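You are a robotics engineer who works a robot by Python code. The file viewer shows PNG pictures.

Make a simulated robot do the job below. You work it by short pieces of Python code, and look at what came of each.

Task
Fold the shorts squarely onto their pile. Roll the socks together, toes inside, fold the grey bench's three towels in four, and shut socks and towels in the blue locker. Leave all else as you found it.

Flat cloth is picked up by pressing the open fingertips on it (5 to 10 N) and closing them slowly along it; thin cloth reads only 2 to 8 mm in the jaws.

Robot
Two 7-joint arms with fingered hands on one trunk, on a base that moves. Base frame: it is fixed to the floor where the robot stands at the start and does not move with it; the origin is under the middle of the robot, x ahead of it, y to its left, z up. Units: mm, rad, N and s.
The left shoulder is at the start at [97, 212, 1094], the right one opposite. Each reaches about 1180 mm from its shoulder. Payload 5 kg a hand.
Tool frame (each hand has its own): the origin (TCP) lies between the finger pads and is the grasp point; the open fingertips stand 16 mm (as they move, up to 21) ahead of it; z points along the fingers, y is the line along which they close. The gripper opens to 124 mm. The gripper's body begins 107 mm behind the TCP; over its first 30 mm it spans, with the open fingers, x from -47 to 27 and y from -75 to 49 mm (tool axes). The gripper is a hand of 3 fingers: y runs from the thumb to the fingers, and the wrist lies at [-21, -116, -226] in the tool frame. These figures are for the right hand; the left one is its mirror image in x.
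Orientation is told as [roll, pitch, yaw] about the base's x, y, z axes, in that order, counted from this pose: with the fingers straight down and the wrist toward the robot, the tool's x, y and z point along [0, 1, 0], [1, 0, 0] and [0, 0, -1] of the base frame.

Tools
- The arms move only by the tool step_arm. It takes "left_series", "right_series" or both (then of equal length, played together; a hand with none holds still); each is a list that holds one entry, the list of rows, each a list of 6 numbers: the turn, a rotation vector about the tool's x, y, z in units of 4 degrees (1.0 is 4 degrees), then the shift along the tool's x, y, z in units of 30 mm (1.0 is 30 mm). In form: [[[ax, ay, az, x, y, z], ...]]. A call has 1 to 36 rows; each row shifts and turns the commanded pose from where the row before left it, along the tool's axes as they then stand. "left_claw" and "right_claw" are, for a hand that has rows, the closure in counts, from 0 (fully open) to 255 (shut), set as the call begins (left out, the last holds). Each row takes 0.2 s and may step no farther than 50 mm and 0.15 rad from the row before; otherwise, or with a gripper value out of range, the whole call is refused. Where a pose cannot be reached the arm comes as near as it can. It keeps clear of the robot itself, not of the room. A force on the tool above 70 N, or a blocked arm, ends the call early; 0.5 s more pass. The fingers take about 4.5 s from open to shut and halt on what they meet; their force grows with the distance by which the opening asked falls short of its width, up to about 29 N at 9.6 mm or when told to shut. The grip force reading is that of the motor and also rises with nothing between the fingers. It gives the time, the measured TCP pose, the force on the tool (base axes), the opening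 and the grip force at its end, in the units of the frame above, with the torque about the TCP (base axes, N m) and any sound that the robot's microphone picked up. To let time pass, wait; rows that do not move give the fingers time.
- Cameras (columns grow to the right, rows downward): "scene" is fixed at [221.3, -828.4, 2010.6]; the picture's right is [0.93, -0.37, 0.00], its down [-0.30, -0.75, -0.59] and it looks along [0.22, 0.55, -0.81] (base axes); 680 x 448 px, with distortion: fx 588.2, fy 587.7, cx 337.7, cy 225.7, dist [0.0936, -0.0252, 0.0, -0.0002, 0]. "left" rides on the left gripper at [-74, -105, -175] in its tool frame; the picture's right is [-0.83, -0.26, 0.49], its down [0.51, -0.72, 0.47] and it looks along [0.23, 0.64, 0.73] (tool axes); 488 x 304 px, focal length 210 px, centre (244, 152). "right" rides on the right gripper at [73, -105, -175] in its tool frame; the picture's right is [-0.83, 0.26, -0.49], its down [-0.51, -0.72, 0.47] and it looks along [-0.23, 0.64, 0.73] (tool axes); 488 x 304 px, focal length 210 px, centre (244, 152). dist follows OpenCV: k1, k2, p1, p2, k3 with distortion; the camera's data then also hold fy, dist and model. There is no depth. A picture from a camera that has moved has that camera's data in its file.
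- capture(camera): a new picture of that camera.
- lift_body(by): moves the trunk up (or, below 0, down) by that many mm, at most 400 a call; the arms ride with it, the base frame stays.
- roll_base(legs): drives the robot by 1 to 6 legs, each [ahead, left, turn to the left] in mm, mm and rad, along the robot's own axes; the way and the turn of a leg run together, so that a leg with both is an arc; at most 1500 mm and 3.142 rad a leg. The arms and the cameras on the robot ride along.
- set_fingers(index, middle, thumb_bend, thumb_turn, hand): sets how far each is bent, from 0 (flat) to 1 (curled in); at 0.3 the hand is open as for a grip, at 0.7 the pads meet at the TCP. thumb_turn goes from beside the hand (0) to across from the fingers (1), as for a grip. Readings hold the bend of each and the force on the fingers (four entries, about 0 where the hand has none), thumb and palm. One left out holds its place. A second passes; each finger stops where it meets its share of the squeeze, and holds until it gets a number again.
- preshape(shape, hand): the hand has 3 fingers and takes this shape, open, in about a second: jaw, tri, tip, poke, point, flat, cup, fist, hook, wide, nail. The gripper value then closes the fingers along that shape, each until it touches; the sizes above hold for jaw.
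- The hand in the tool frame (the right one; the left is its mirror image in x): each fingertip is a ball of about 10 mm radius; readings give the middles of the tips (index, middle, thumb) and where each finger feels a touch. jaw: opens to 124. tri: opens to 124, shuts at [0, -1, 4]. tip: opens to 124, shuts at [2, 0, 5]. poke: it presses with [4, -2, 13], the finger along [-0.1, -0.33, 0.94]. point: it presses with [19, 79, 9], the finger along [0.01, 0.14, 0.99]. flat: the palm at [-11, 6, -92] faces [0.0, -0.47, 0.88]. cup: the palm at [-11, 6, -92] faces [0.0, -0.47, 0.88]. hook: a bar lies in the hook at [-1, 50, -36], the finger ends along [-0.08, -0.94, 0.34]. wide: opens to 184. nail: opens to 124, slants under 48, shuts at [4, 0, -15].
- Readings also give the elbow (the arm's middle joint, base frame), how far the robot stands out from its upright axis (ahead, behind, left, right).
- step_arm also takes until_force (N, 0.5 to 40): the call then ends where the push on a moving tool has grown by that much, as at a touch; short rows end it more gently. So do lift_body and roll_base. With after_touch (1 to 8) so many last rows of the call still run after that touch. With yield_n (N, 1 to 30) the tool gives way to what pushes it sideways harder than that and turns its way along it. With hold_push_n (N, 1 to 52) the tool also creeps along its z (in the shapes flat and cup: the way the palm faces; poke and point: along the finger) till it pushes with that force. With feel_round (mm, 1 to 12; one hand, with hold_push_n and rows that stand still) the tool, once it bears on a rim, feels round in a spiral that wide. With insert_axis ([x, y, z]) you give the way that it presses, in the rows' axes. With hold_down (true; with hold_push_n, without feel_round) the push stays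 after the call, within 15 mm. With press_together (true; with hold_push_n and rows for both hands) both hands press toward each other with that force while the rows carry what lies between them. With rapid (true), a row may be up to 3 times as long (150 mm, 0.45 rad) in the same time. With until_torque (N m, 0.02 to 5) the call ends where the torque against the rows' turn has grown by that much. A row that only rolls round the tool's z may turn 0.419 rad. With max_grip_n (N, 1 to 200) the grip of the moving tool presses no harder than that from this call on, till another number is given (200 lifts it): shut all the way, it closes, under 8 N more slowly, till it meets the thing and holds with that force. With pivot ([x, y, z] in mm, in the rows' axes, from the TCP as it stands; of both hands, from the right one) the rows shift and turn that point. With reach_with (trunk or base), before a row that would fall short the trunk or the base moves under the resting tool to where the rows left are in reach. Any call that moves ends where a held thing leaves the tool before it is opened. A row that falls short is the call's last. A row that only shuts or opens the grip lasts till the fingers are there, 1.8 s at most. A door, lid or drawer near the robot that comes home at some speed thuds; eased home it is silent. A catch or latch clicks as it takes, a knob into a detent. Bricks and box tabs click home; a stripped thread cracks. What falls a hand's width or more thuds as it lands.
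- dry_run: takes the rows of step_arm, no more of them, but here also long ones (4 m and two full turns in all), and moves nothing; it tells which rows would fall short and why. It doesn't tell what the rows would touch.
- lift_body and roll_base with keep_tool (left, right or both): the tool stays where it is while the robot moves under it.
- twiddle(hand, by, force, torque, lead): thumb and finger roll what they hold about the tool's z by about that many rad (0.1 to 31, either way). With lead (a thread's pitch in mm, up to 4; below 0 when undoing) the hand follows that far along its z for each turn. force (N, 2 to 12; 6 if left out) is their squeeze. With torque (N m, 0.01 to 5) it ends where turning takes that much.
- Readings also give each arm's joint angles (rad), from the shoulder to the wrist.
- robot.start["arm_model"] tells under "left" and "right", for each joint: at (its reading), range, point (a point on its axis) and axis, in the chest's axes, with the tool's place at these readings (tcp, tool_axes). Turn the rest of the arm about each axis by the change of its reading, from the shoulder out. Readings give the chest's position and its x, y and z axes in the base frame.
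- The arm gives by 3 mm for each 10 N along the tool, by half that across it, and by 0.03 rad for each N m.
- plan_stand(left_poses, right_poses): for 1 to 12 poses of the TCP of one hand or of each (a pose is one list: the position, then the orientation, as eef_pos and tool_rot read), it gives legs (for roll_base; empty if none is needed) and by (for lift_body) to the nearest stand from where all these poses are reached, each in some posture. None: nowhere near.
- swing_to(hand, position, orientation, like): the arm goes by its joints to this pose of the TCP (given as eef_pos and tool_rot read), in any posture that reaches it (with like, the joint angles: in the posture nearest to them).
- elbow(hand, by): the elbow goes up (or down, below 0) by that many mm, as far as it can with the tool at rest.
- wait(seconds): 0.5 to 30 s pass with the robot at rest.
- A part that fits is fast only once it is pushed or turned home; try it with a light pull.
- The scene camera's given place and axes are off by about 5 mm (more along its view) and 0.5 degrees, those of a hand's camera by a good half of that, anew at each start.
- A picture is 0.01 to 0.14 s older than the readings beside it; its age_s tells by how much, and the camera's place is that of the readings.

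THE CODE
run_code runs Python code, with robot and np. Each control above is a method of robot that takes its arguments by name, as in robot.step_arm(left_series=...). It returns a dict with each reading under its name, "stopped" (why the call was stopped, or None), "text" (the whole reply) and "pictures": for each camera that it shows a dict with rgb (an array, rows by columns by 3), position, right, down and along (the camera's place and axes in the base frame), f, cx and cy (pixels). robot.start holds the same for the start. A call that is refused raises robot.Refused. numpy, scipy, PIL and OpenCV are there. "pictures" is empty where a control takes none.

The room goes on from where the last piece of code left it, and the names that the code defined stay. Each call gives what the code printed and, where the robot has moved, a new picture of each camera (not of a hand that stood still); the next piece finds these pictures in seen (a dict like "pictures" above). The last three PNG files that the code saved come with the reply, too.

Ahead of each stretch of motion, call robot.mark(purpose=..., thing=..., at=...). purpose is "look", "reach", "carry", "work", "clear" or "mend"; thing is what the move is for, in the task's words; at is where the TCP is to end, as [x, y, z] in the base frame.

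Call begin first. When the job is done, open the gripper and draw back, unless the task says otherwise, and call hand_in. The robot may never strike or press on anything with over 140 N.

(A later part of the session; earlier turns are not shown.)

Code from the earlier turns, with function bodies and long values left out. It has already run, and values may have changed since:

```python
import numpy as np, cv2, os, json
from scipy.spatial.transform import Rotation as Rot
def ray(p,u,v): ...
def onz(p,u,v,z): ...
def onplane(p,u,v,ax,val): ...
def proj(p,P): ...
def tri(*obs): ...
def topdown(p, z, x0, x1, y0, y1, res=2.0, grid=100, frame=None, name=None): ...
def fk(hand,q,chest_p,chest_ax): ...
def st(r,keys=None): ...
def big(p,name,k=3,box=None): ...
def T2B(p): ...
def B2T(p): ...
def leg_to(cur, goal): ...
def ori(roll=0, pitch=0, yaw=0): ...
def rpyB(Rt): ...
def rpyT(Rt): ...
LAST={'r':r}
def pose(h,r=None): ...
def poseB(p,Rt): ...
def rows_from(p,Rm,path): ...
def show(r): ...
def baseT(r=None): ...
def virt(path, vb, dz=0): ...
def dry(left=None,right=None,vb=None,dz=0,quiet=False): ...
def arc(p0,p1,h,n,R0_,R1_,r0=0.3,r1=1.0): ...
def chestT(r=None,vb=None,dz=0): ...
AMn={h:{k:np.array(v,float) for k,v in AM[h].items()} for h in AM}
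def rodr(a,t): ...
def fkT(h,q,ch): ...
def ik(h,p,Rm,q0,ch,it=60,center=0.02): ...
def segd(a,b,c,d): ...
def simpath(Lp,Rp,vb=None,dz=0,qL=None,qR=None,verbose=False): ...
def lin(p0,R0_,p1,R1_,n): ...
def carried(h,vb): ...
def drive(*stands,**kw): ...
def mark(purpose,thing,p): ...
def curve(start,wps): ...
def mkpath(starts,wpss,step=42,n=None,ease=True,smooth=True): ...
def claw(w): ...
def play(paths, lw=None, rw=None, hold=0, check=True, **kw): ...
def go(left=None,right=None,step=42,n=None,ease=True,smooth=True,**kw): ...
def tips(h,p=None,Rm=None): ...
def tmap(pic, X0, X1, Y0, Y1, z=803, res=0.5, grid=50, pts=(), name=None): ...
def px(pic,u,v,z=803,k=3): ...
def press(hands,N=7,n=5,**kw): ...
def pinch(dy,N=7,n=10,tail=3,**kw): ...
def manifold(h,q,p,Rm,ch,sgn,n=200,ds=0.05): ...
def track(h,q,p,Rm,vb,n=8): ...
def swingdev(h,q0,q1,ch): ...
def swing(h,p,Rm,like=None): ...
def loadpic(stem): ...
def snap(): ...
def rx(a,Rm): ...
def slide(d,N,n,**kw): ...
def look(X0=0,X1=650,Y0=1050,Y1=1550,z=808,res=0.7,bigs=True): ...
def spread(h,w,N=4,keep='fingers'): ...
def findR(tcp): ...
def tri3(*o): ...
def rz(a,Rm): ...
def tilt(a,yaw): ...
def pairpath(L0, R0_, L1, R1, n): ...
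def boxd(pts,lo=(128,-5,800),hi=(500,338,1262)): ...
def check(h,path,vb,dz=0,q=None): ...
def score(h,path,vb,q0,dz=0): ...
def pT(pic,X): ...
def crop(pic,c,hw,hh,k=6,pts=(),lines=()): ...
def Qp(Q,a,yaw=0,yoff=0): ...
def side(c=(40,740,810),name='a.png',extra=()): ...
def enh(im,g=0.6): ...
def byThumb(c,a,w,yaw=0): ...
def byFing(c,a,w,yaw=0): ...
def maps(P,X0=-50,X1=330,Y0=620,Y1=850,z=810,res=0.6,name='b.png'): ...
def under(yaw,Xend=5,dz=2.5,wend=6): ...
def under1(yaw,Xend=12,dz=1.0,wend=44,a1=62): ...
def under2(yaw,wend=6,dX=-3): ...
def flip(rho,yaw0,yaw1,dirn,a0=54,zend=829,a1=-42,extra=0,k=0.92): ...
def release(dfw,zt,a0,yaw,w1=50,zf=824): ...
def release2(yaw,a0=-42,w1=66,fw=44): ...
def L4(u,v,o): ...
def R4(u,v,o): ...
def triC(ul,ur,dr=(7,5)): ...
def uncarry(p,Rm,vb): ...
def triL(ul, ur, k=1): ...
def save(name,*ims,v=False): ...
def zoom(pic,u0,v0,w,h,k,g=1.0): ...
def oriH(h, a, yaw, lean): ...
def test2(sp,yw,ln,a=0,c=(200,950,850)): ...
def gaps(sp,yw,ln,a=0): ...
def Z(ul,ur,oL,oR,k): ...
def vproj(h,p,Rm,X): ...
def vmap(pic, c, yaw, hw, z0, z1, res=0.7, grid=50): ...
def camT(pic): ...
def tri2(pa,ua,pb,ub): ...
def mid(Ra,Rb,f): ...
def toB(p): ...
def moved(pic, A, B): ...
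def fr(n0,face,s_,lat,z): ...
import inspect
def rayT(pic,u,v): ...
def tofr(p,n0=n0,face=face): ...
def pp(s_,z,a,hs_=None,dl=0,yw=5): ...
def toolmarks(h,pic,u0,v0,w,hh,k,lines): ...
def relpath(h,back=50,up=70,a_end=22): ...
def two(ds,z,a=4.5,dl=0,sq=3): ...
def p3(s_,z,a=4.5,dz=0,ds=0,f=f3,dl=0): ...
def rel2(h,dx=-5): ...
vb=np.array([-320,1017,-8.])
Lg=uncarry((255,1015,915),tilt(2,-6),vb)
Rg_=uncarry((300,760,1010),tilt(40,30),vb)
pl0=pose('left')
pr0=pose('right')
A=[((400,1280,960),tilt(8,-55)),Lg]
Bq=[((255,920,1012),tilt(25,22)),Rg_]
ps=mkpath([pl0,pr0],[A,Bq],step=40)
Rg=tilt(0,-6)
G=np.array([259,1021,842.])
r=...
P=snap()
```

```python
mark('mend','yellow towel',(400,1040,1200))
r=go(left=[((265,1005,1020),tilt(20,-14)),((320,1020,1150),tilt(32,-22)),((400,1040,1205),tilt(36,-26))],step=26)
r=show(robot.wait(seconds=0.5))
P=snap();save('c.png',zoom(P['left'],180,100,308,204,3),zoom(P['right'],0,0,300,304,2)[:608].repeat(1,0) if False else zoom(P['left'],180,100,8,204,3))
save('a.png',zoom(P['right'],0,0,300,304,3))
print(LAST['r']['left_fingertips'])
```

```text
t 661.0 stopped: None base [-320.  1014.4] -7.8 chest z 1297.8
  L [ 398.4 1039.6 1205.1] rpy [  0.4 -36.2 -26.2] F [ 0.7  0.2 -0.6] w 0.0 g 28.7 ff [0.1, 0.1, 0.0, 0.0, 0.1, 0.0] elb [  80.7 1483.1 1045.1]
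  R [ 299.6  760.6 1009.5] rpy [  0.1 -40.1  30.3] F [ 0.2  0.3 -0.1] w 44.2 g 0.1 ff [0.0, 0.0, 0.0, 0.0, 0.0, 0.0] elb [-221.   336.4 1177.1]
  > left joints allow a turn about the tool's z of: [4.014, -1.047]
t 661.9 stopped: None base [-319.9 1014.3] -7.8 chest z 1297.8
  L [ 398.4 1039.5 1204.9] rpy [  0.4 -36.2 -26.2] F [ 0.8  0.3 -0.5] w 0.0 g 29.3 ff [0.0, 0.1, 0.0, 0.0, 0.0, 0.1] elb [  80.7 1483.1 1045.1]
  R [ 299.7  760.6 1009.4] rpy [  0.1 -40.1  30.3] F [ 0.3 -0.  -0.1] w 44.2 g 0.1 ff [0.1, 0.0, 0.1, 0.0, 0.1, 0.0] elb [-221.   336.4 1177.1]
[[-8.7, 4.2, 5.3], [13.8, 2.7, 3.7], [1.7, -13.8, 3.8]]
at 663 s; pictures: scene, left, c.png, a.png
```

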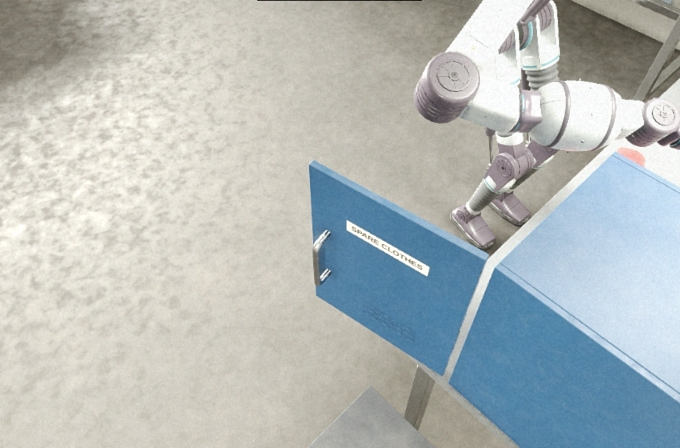

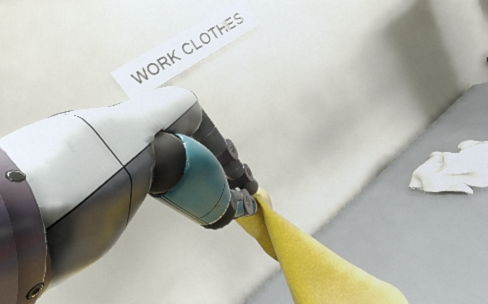

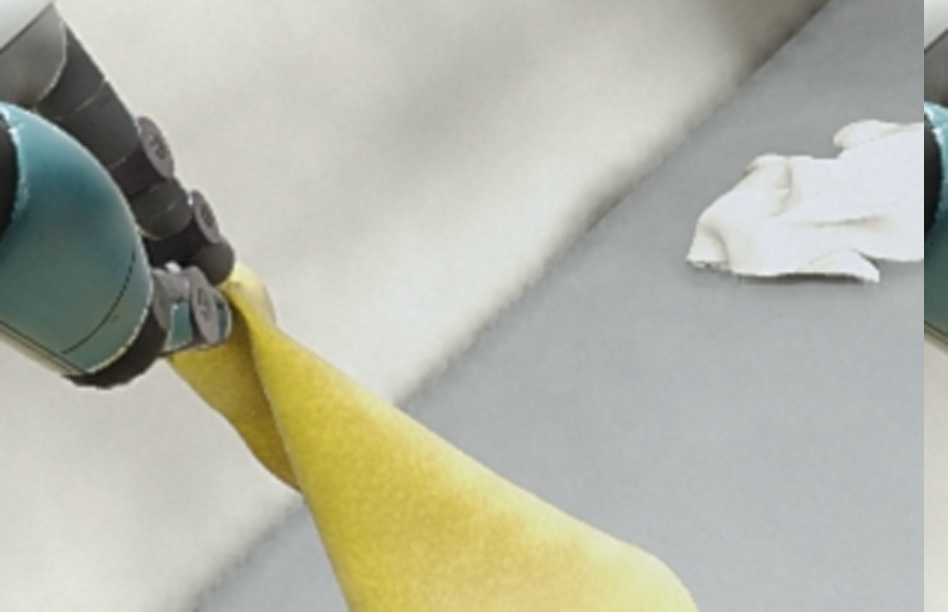

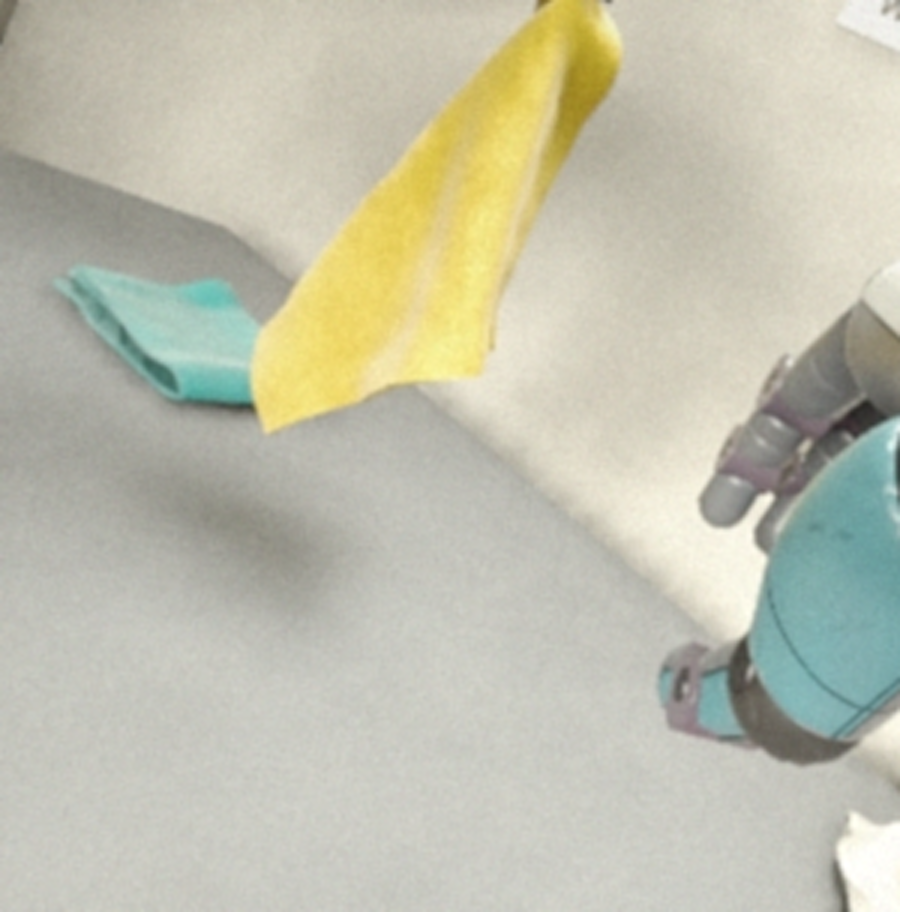

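```python
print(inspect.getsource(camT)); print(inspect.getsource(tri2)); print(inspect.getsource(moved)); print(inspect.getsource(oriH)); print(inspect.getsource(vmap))
PA=P; poseA=pose('left')
def ray(pic,u,v):
    a=np.array(px(pic,u,v,0,1),float); b=np.array(px(pic,u,v,500,1),float); c=np.array(camT(pic)[0] if isinstance(camT(pic),tuple) else camT(pic),float)
    return c
save('a.png',enh(zoom(P['right'],70,0,150,160,6),1.3))
for uv in ((160.5,125),(164.5,116),(89,144)):
    for z in (860,900,930,960,990,1020):
        p=px(P['right'],*uv,z,1); print(uv,np.round(p),round(np.linalg.norm(p-pose('left')[0])),end=' | ')
    print()
```

```text
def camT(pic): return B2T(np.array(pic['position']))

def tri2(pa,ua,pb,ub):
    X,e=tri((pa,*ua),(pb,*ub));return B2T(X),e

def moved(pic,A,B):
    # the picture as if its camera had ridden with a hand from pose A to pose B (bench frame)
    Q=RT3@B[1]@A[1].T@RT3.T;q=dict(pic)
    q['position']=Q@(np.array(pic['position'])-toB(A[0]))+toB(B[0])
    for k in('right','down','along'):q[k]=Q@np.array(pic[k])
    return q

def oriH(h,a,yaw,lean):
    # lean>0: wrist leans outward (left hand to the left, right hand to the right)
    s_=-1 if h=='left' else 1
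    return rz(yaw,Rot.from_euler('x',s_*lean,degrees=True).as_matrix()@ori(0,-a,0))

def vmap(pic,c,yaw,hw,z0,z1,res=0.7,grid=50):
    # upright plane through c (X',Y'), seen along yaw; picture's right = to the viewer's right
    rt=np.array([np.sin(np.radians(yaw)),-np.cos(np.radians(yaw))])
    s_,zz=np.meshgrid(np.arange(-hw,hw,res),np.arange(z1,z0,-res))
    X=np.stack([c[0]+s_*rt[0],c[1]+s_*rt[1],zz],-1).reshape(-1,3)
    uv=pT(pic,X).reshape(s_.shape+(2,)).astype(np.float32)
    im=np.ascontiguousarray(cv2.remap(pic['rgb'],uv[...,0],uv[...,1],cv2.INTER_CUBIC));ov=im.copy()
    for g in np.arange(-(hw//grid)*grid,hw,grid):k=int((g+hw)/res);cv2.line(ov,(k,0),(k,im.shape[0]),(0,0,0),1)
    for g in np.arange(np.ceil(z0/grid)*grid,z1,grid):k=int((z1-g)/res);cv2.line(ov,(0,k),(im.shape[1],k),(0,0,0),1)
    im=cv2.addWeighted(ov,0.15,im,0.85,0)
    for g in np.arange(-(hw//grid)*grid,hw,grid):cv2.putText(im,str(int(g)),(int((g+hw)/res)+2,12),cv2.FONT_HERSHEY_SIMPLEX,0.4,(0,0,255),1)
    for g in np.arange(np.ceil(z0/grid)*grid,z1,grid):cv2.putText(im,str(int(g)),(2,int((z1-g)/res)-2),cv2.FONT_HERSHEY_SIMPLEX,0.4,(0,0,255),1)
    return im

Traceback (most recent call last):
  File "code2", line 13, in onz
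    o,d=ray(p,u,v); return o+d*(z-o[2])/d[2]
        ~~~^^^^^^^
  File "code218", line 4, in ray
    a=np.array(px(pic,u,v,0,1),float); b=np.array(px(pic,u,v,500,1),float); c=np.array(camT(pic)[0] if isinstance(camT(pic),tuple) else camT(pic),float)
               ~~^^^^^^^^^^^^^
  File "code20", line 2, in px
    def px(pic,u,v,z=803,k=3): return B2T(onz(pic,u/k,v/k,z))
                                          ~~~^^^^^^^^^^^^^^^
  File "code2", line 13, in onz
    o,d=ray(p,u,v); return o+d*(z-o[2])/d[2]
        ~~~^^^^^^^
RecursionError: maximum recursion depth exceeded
at 663 s; pictures: a.png
```

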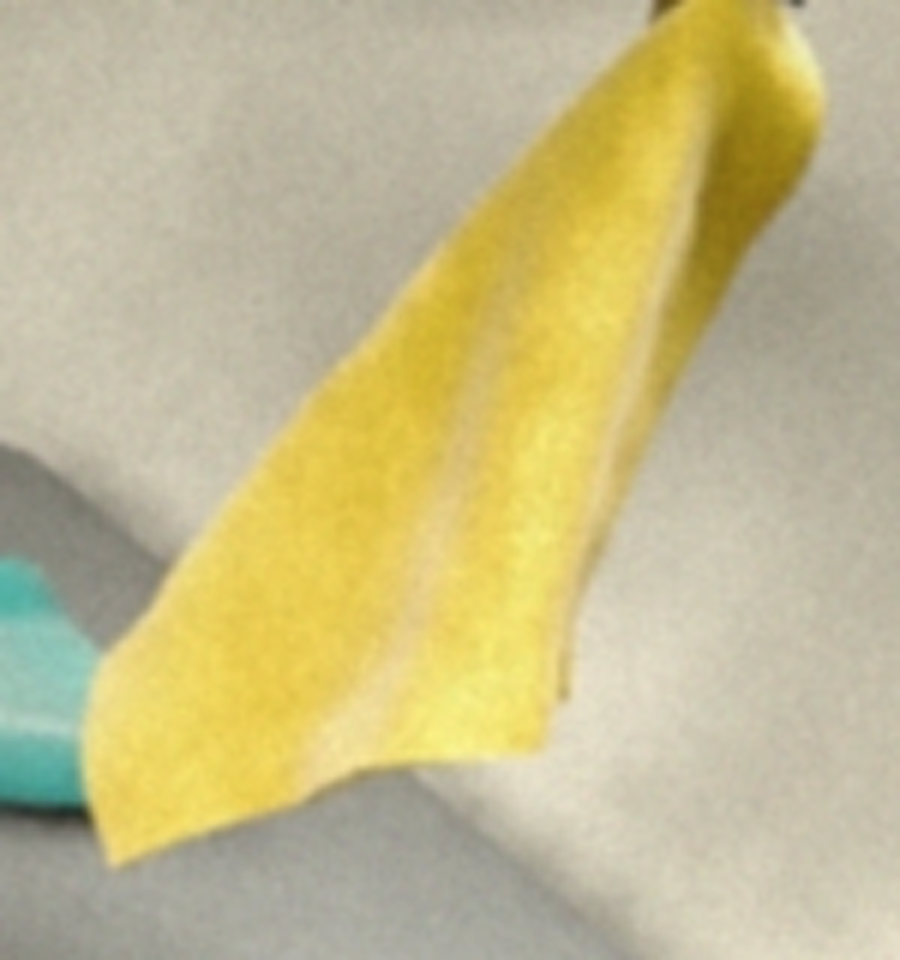

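```python
import linecache
src=''.join(linecache.getlines('code2'))
exec(src[src.index('def ray'):src.index('def onz')])
def rayT(pic,u,v):
    o,d=ray(pic,u,v); a=B2T(o); b=B2T(o+d*100); return np.array(a),(np.array(b)-a)/100
def onsph(pic,uv,c,rad):
    o,d=rayT(pic,*uv); b=d@(o-c); D=b*b-((o-c)@(o-c)-rad*rad)
    if D<0: return ('miss',round(np.sqrt(((o-c)@(o-c))-b*b)),(o-d*b).round())
    return (o+d*(-b-np.sqrt(D))).round(),(o+d*(-b+np.sqrt(D))).round()
c=pose('left')[0]
print(camT(P['right']))
for uv,rad in (((160.5,125),235),((164.5,116),225),((89,144),325)): print(uv,onsph(P['right'],uv,c,rad),onsph(P['right'],uv,c,rad+10))
```

```text
[  95.4  726.2 1075.7]
(160.5, 125) (array([368., 950., 990.]), array([409., 983., 977.])) (array([ 333.,  921., 1001.]), array([ 445., 1012.,  966.]))
(164.5, 116) (array([ 351.,  938., 1010.]), array([ 444., 1014.,  986.])) (array([ 329.,  919., 1016.]), array([ 467., 1033.,  980.]))
(89, 144) (array([219., 880., 985.]), array([ 361., 1055.,  882.])) (array([206., 863., 996.]), array([ 375., 1073.,  872.]))
at 663 s; pictures: none, as the robot has not moved
```

```python
Bq=[((340,790,1000),oriH('right',20,28,35)),((385,850,1000),oriH('right',0,18,78))]
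pr=mkpath([pose('right')],[Bq],step=35)[0]
print(len(pr)); check('right',pr[::2]+[pr[-1]],baseT(),q=LAST['r']['right_joint angles']); dry(right=pr)
print(AMn['right']['range'].round(2).tolist())
```

```text
13
   r [ 302.7  762.  1008.4] [1.22, 1.26, -1.18, 2.21, 0.12, -0.27, 1.18] err 0 0.0 elb [-214.5  335.9 1181. ] locker 222
   r [ 316.2  770.2 1004. ] [1.53, 1.24, -1.47, 2.12, 0.63, -0.21, 0.96] err 0 0.0 elb [-179.1  336.7 1213.4] locker 194
   r [ 331.2  782.  1000.6] [1.87, 1.16, -1.82, 2.01, 1.5, -0.14, 0.42] err 0 0.0 elb [-132.4  345.1 1260.7] locker 165
   r [ 346.1  796.1 1000. ] [1.5, 1.1, -1.36, 1.88, 1.97, -0.4, 0.07] err 0 0.0 elb [-122.3  360.1 1186.1] locker 153
   r [ 361.1  814.1 1000. ] [1.21, 0.95, -0.98, 1.74, 2.09, -0.64, 0.05] err 0 0.0 elb [-110.5  395.6 1099.3] locker 155
   r [ 376.   835.6 1000. ] [1.03, 0.75, -0.69, 1.6, 2.07, -0.88, 0.13] err 0 0.0 elb [ -95.1  456.9 1014.4] locker 182
   r [ 385.  850. 1000.] [0.95, 0.59, -0.5, 1.52, 2.0, -1.04, 0.22] err 0 0.0 elb [-85.4 513.9 962.1] locker 215
   r [ 385.  850. 1000.] [0.91, 0.52, -0.4, 1.52, 1.91, -1.11, 0.25] err 0 0.0 elb [-86.2 538.5 941.9] locker 229
every row is in reach
[[-1.15, 2.97], [-0.4, 2.57], [-2.57, 2.57], [0.03, 2.51], [-2.86, 2.86], [-2.01, 2.01], [-3.0, 3.0]]
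at 667 s; pictures: scene
```

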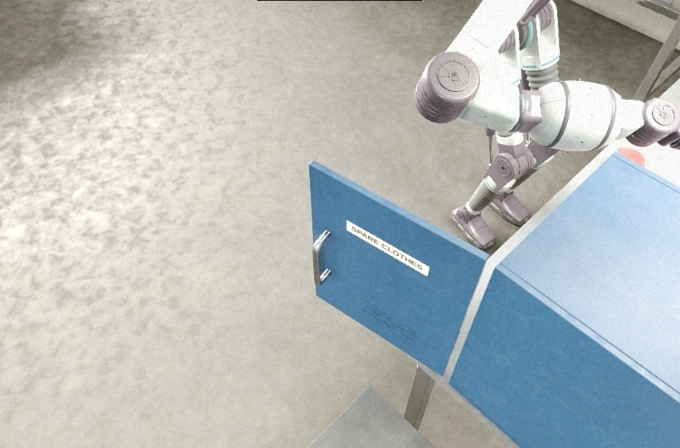

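```python
mark('mend','yellow towel',(410,985,995))
r=play({'right':pr},rw=44)
P=snap();PB=P
save('a.png',enh(zoom(P['right'],0,0,330,304,3),1.2))
```

```text
t 670.8 stopped: None base [-319.9 1014.3] -7.8 chest z 1299.0
  L [ 398.4 1039.4 1205.1] rpy [  0.4 -36.2 -26.2] F [ 1.2  0.5 -1.1] w 0.0 g 29.0 ff [0.0, 0.0, 0.1, 0.1, 0.1, 0.0] elb [  79.7 1483.4 1046. ]
  R [ 384.5  849.5 1000.7] rpy [78.1 -0.1 17.9] F [-0.6 -1.2 -1.1] w 44.2 g 0.0 ff [0.0, 0.0, 0.0, 0.0, 0.0, 0.0] elb [ -62.   430.4 1083.1]
  > right joints allow a turn about the tool's z of: [2.793, -1.745]
at 671 s; pictures: scene, right, a.png
```

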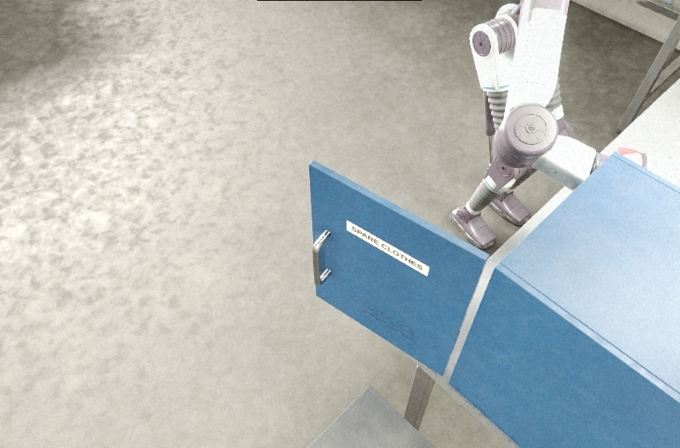

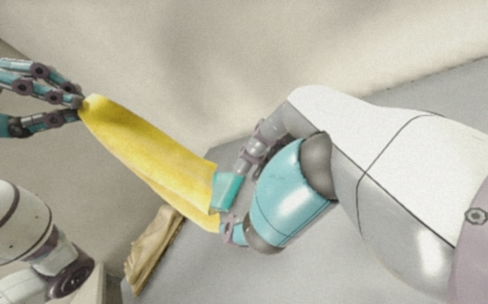

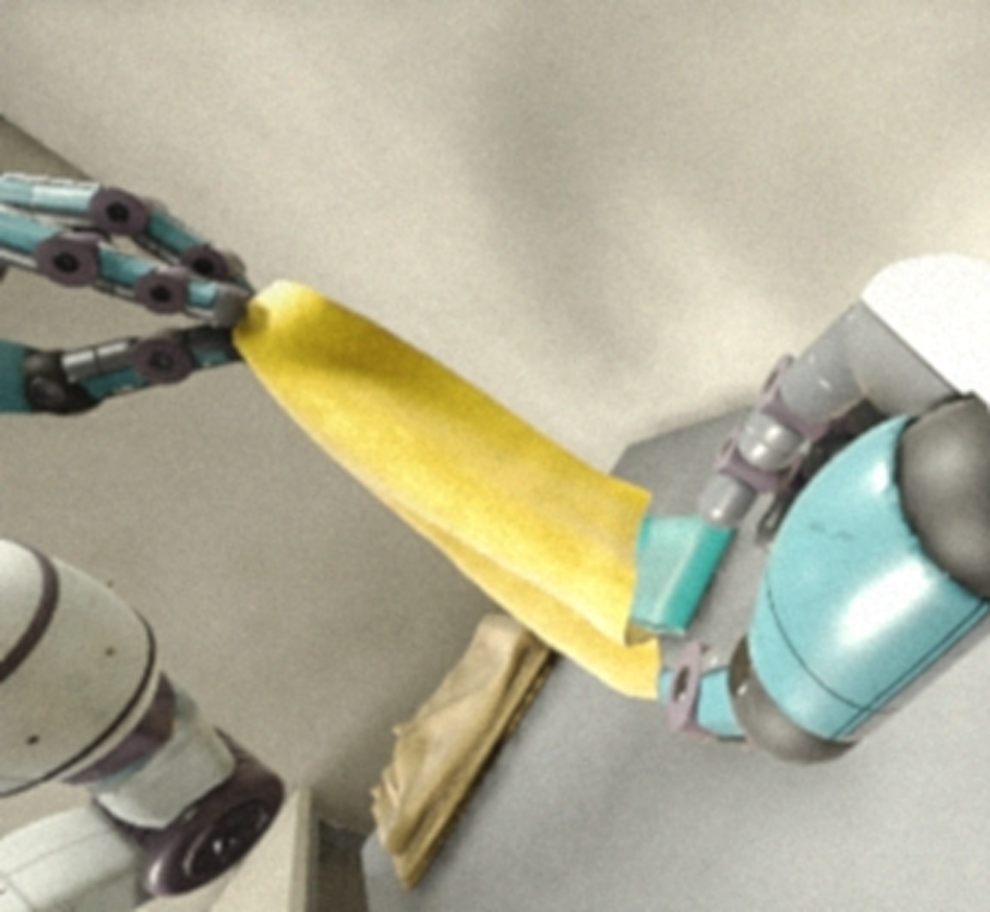

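```python
print('corner',tri2(PA['right'],(164.6,116.3),PB['right'],(216.7,164.3)))
print('flute',tri2(PA['right'],(160.5,125),PB['right'],(208.3,214)))
print('bottom',tri2(PA['right'],(89,144),PB['right'],(222,233)))
save('a.png',enh(zoom(PB['right'],60,80,190,165,6),1.3))
```

```text
corner (array([ 446.9, 1016. ,  985.4]), [0.5, 0.5])
flute (array([358.3, 939.7, 989.7]), [3.6, 3.6])
bottom (array([ 353. , 1046.6,  890.2]), [2.1, 2.1])
at 671 s; pictures: a.png
```

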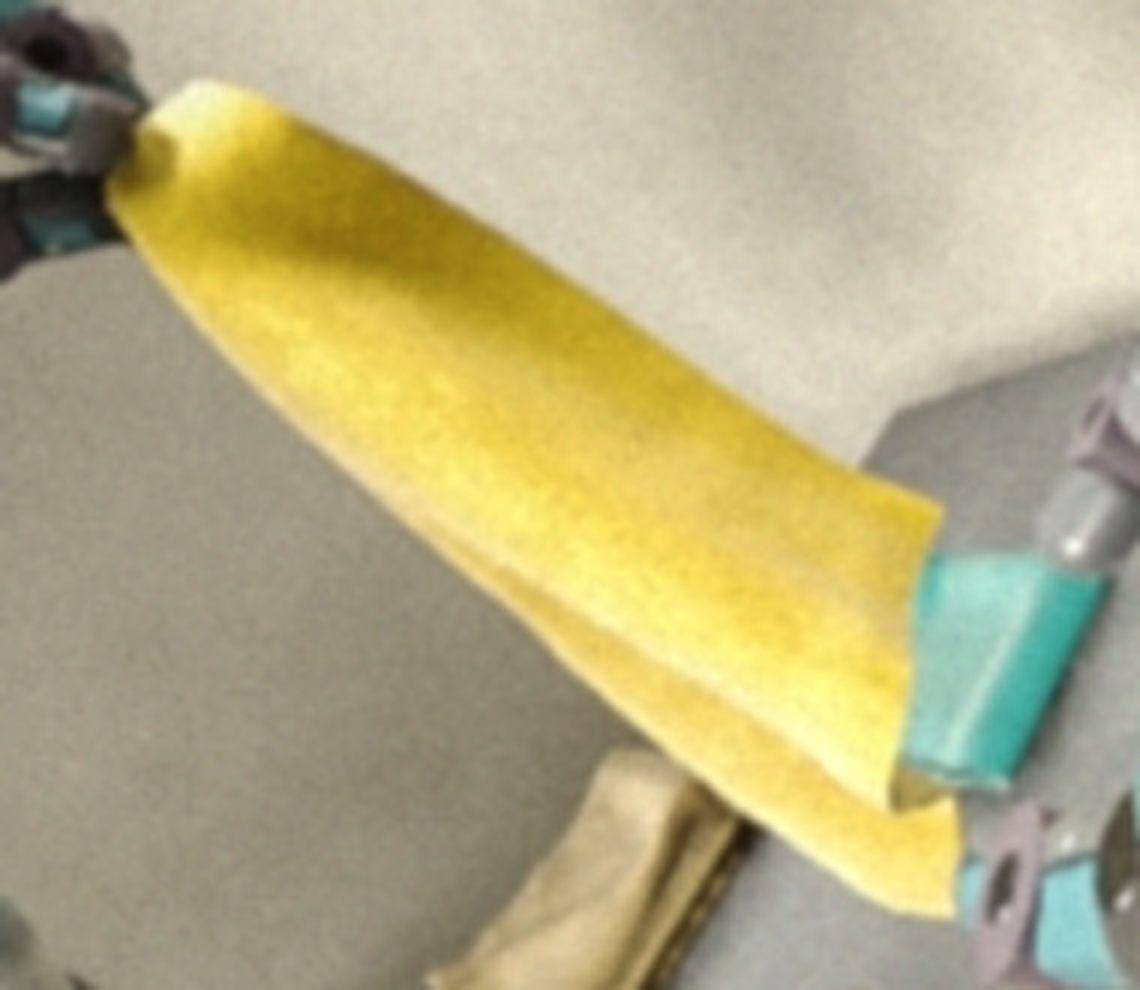

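```python
poseA=pose('left')
def rotL(dy,p): 
    Q=Rot.from_euler('z',dy,degrees=True).as_matrix(); return (np.array(p,float),Q@poseA[1])
WL=[rotL(-42,(405,1055,1205)),rotL(-84,(410,1070,1205))]
Q=Rot.from_euler('z',-84,degrees=True).as_matrix()
cor=WL[-1][0]+Q@(np.array([447,1016,985.4])-poseA[0]); flu=WL[-1][0]+Q@(np.array([358,940,990.])-poseA[0]); print(cor,flu)
Rb=oriH('right',0,36,80); pre=cor+[0,0,22]-Rb[:,2]*95
WR=[((pose('right')[0]+pre)/2,mid(pose('right')[1],Rb,0.5)),(pre,Rb)]
ps=mkpath([poseA,pose('right')],[WL,WR],step=30,n=18)
print(len(ps[0]),pre)
check('left',ps[0][::4]+[ps[0][-1]],baseT(),q=LAST['r']['left_joint angles']);check('right',ps[1][::4]+[ps[1][-1],(pre+Rb[:,2]*110,Rb)],baseT(),q=LAST['r']['right_joint angles']); dry(left=ps[0],right=ps[1])
```

```text
[ 391.8 1019.2  985.3] [ 307.  1099.8  989.9]
18 [ 446.8  943.5 1023.8]
   l [ 398.7 1040.1 1205.1] [1.16, 0.78, -0.54, 2.29, 0.54, -1.2, 0.67] err 0 0.0 elb [  76.7 1501.4 1062.4] locker 829
   l [ 402.  1047.5 1205. ] [1.19, 0.94, -0.55, 2.16, 1.05, -0.85, 0.29] err 0 0.0 elb [  51.8 1554.3 1106.3] locker 892
   l [ 405. 1055. 1205.] [1.24, 0.93, -0.56, 1.95, 1.7, -0.85, -0.37] err 0 0.0 elb [  60.8 1551.6 1115.6] locker 937
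   l [ 407.6 1062.4 1205. ] [1.26, 0.76, -0.45, 1.7, 1.99, -1.23, -0.77] err 0 0.0 elb [ 102.4 1490.4 1086.6] locker 950
   l [ 409.8 1069.3 1205. ] [1.38, 0.64, -0.48, 1.45, 2.15, -1.57, -0.99] err 0 0.0 elb [ 147.  1438.3 1102.1] locker 942
   l [ 410. 1070. 1205.] [1.39, 0.63, -0.49, 1.43, 2.17, -1.6, -1.01] err 0 0.0 elb [ 151.5 1433.4 1105.6] locker 940
   r [ 386.   851.8 1001.3] [1.04, 0.69, -0.71, 1.51, 2.19, -0.92, 0.13] err 0 0.0 elb [ -78.   477.5 1004.5] locker 192
   r [ 400.4  873.6 1006.6] [1.02, 0.53, -0.54, 1.43, 2.02, -1.11, 0.19] err 0 0.0 elb [-50.7 535.4 969.7] locker 229
   r [ 415.7  896.5 1012.2] [1.06, 0.41, -0.48, 1.33, 1.94, -1.25, 0.18] err 0 0.0 elb [-18.1 580.5 962.3] locker 261
   r [ 430.9  919.4 1017.9] [1.12, 0.33, -0.46, 1.23, 1.92, -1.34, 0.15] err 0 0.0 elb [ 14.6 613.9 971. ] locker 288
   r [ 445.3  941.2 1023.2] [1.18, 0.26, -0.48, 1.11, 1.92, -1.42, 0.11] err 0 0.0 elb [ 45.4 640.5 988.3] locker 310
   r [ 446.8  943.5 1023.8] [1.19, 0.26, -0.48, 1.09, 1.92, -1.43, 0.11] err 0 0.0 elb [ 48.5 644.1 990.1] locker 313
   r [ 383.2 1031.1 1004.7] [1.05, 0.24, -0.53, 1.35, 1.85, -1.28, 0.21] err 0 0.0 elb [  4.2 658.8 940.3] locker 343
every row is in reach
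at 671 s; pictures: scene
```

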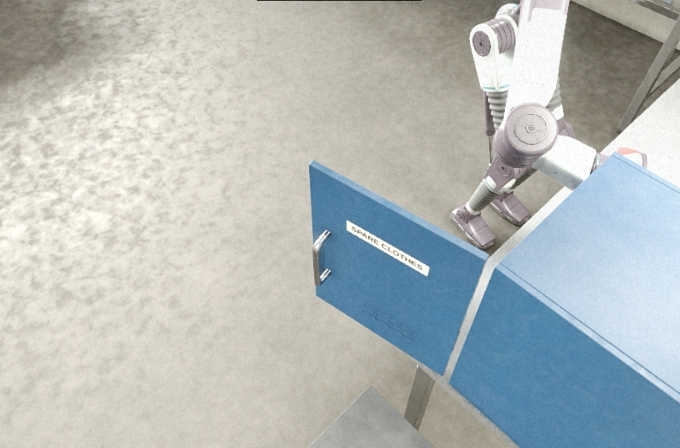

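```python
r=play({'left':ps[0],'right':ps[1]},rw=38)
r=show(robot.wait(seconds=0.5))
P=snap();PC=P
print(pT(P['right'],cor))
save('a.png',enh(zoom(P['right'],30,40,270,264,4),1.2))
save('b.png',zoom(P['left'],180,100,308,204,3))
```

```text
t 675.4 stopped: None base [-320.  1014.4] -7.8 chest z 1298.6
  L [ 410.8 1070.2 1204.2] rpy [   0.6  -36.4 -110.6] F [-0.   0.7  0.1] w 0.0 g 29.6 ff [0.1, 0.1, 0.0, 0.0, 0.0, 0.1] elb [ 151.9 1432.8 1105.9]
  R [ 446.9  943.9 1022.7] rpy [79.9  0.1 36.2] F [-1.  -1.4 -1.3] w 38.4 g 0.1 ff [0.0, 0.1, 0.0, 0.0, 0.0, 0.0] elb [  63.5  563.8 1070. ]
  > left joints allow a turn about the tool's z of: [1.745, -4.538]
  > right joints allow a turn about the tool's z of: [2.094, -1.047]
t 676.2 stopped: None base [-319.9 1014.3] -7.8 chest z 1298.6
  L [ 410.7 1070.1 1204.4] rpy [   0.5  -36.3 -110.5] F [-0.1  0.8  0.2] w 0.0 g 29.3 ff [0.0, 0.1, 0.0, 0.0, 0.1, 0.1] elb [ 151.9 1432.8 1105.9]
  R [ 446.9  943.7 1022.8] rpy [79.8  0.1 36.1] F [-1.  -1.8 -1.2] w 38.4 g 0.0 ff [0.0, 0.0, 0.0, 0.1, 0.0, 0.1] elb [  63.5  563.8 1070. ]
[[222.5 224.8]]
at 677 s; pictures: scene, right, left, a.png, b.png
```

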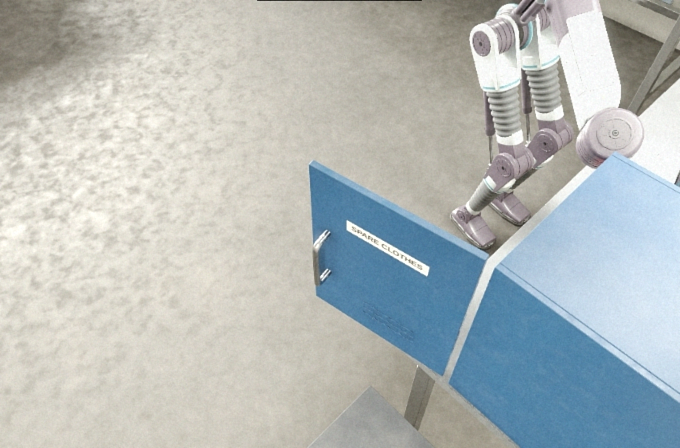

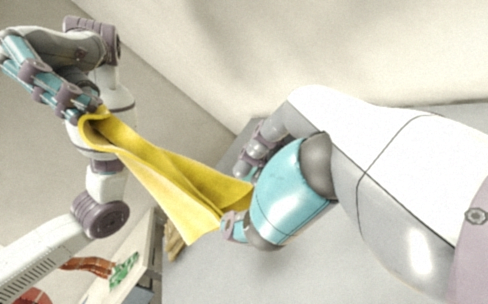

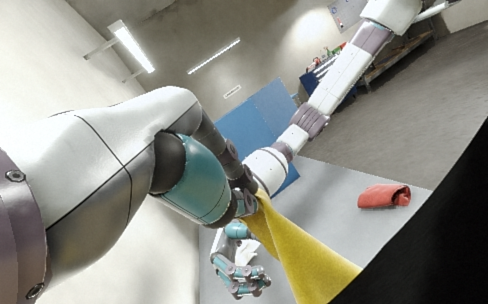

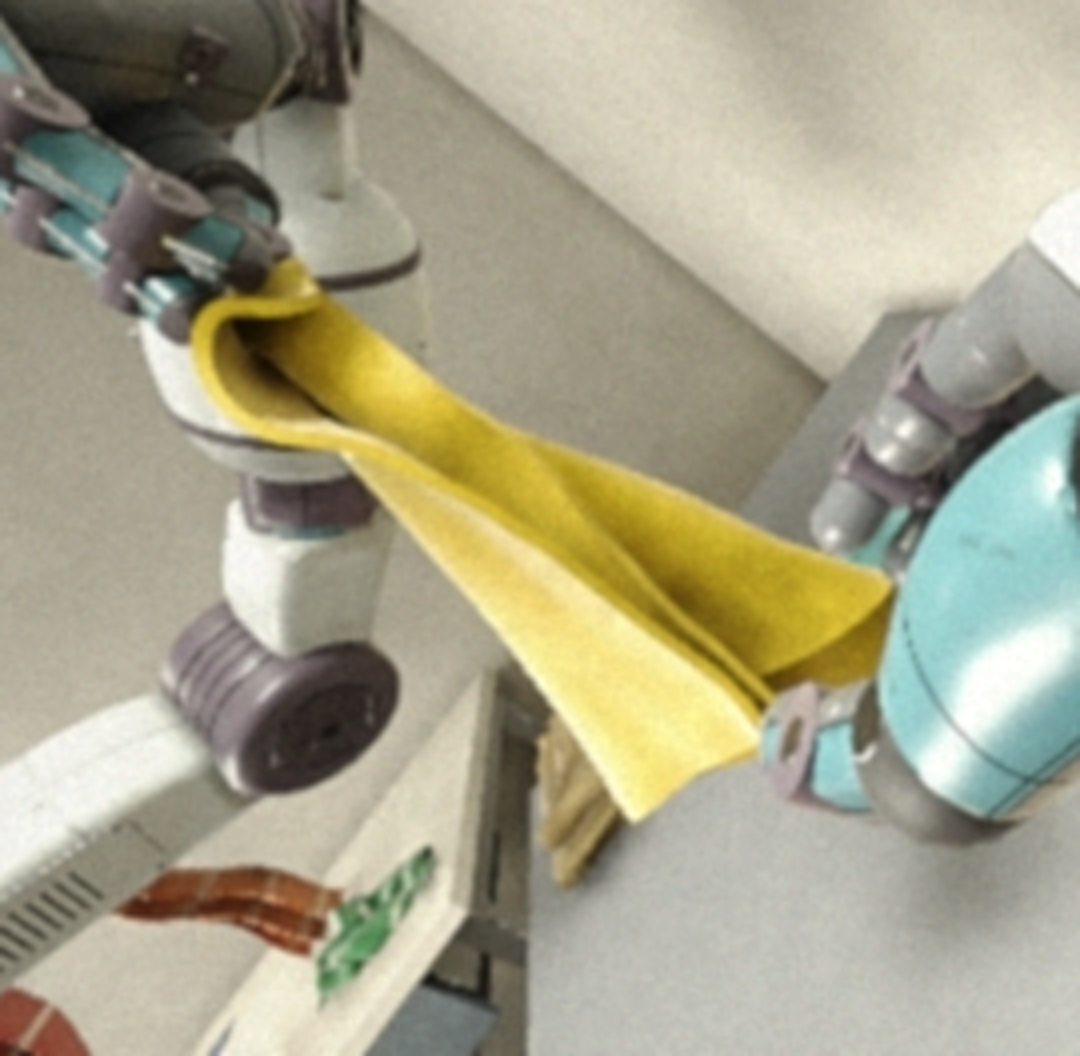

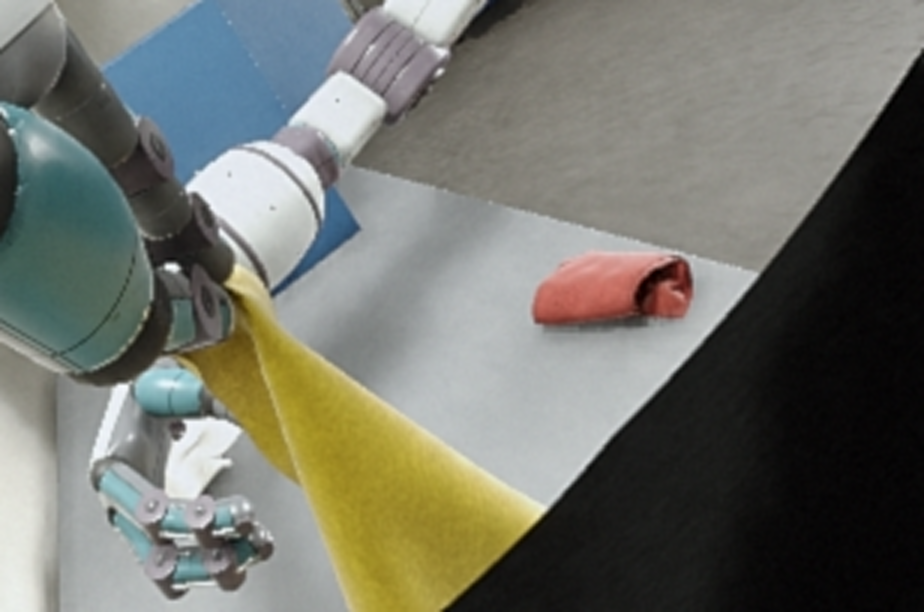

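```python
pB=pose('left')
A2=moved(PA['right'],poseA,pB);B2=moved(PB['right'],poseA,pB);C2=PC['right']
X,e=tri((A2,164.6,116.3),(B2,216.7,164.3),(C2,221.5,224));cor=B2T(X);print('corner',cor,e)
pr_,Rr=pose('right')
def tl(p): return (Rr.T@(np.array(p)-pr_)).round(1)
print(tl(cor))
for ua in ((130,127.5),(122,130),(137,126.5)):
    X,e=tri2(A2,ua,C2,(224,216));print('valley',X,e,tl(X))
# hem points: silhouette in B against the edge line in C
def cross(pic1,uv,pic2,pts):
    best=None
    for a,b in zip(pts[:-1],pts[1:]):
        for f in np.linspace(0,1,30):
            q=np.array(a)*(1-f)+np.array(b)*f; X,e=tri2(pic1,uv,pic2,q)
            if best is None or e[0]<best[1]: best=(X,e[0])
    return best
hemC=[(30+u/4,40+v/4) for u,v in ((350,435),(480,505),(600,590),(700,675),(765,735))]
for u,v in ((860,472),(760,405),(600,295),(420,185)):
    X,e=cross(B2,(60+u/6,80+v/6),C2,hemC);print('hem',X,e,tl(X))
print('flute',tl(tri2(B2,(208.3,214),C2,(190,245))[0]))
```

```text
corner [ 391.5 1020.2  985.6] [1.0, 0.6, 1.1]
[-19.9   0.3  99.5]
valley [ 385.  1088.6  951.2] [5.8, 5.8] [-43.3  35.5 163.7]
valley [ 382.4 1101.9  944.4] [5.8, 5.8] [-47.7  41.3 177. ]
valley [ 386.7 1076.6  956.4] [6.8, 6.8] [-40.1  29.8 152.3]
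hem [ 395.5 1025.2 1011.1] 0.2 [ 5.5  6.5 96.6]
hem [ 400.6 1025.8 1045. ] 0.3 [38.5 10.9 88.1]
hem [ 404.9 1027.  1097.5] 0.1 [89.8 15.1 77.4]
hem [ 401.8 1032.6 1148. ] 0.0 [140.7  15.7  74.6]
flute [-10.4 -12.7 204.8]
at 677 s; pictures: none, as the robot has not moved
```

```python
tg=pr_+Rr@np.array([4,4,110.])
r=go(right=[(tg,Rr)],step=22)
P=snap()
save('a.png',enh(zoom(P['right'],130,110,170,160,6),1.2))
r=play({'right':[(tg,Rr)]*8},rw=0)
P=snap()
L=[([(x,0,z) for x in range(-60,61,20)],c) for z,c in ((5,(255,0,0)),(-10,(255,255,0)),(-25,(255,0,255)),(-40,(0,0,255)))]
save('b.png',toolmarks('right',P['right'],130,110,170,160,6,L))
print(LAST['r']['right_fingertips'])
```

```text
t 678.6 stopped: None base [-319.9 1014.3] -7.8 chest z 1298.2
  L [ 410.7 1070.1 1204.2] rpy [   0.5  -36.3 -110.5] F [-0.   0.7  0.3] w 0.0 g 29.5 ff [0.1, 0.0, 0.1, 0.1, 0.0, 0.1] elb [ 153.  1432.6 1104.9]
  R [ 385.8 1034.9 1007.7] rpy [79.8  0.1 36.1] F [-0.5 -1.7 -0.9] w 38.4 g 0.0 ff [0.0, 0.0, 0.0, 0.0, 0.0, 0.1] elb [  44.5  559.5 1043. ]
  > right joints allow a turn about the tool's z of: [2.443, -1.571]
t 684.3 stopped: None base [-319.9 1014.3] -7.8 chest z 1298.2
  L [ 410.6 1070.  1204.2] rpy [   0.5  -36.3 -110.5] F [-0.2  0.6  0. ] w 0.0 g 29.1 ff [0.0, 0.0, 0.1, 0.0, 0.0, 0.0] elb [ 153.  1432.6 1104.9]
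  R [ 386.  1033.  1006.5] rpy [79.8  0.1 36.1] F [-0.6 -1.8 -0.3] w 0.0 g 28.6 ff [0.0, 0.0, 0.0, 0.0, 0.1, 0.1] elb [  43.3  559.1 1042.9]
  > right joints allow a turn about the tool's z of: [2.443, -1.571]
[[7.5, 8.4, 5.8], [-15.6, 4.3, 4.2], [0.2, -14.1, 4.1]]
at 684 s; pictures: scene, right, a.png, b.png
```

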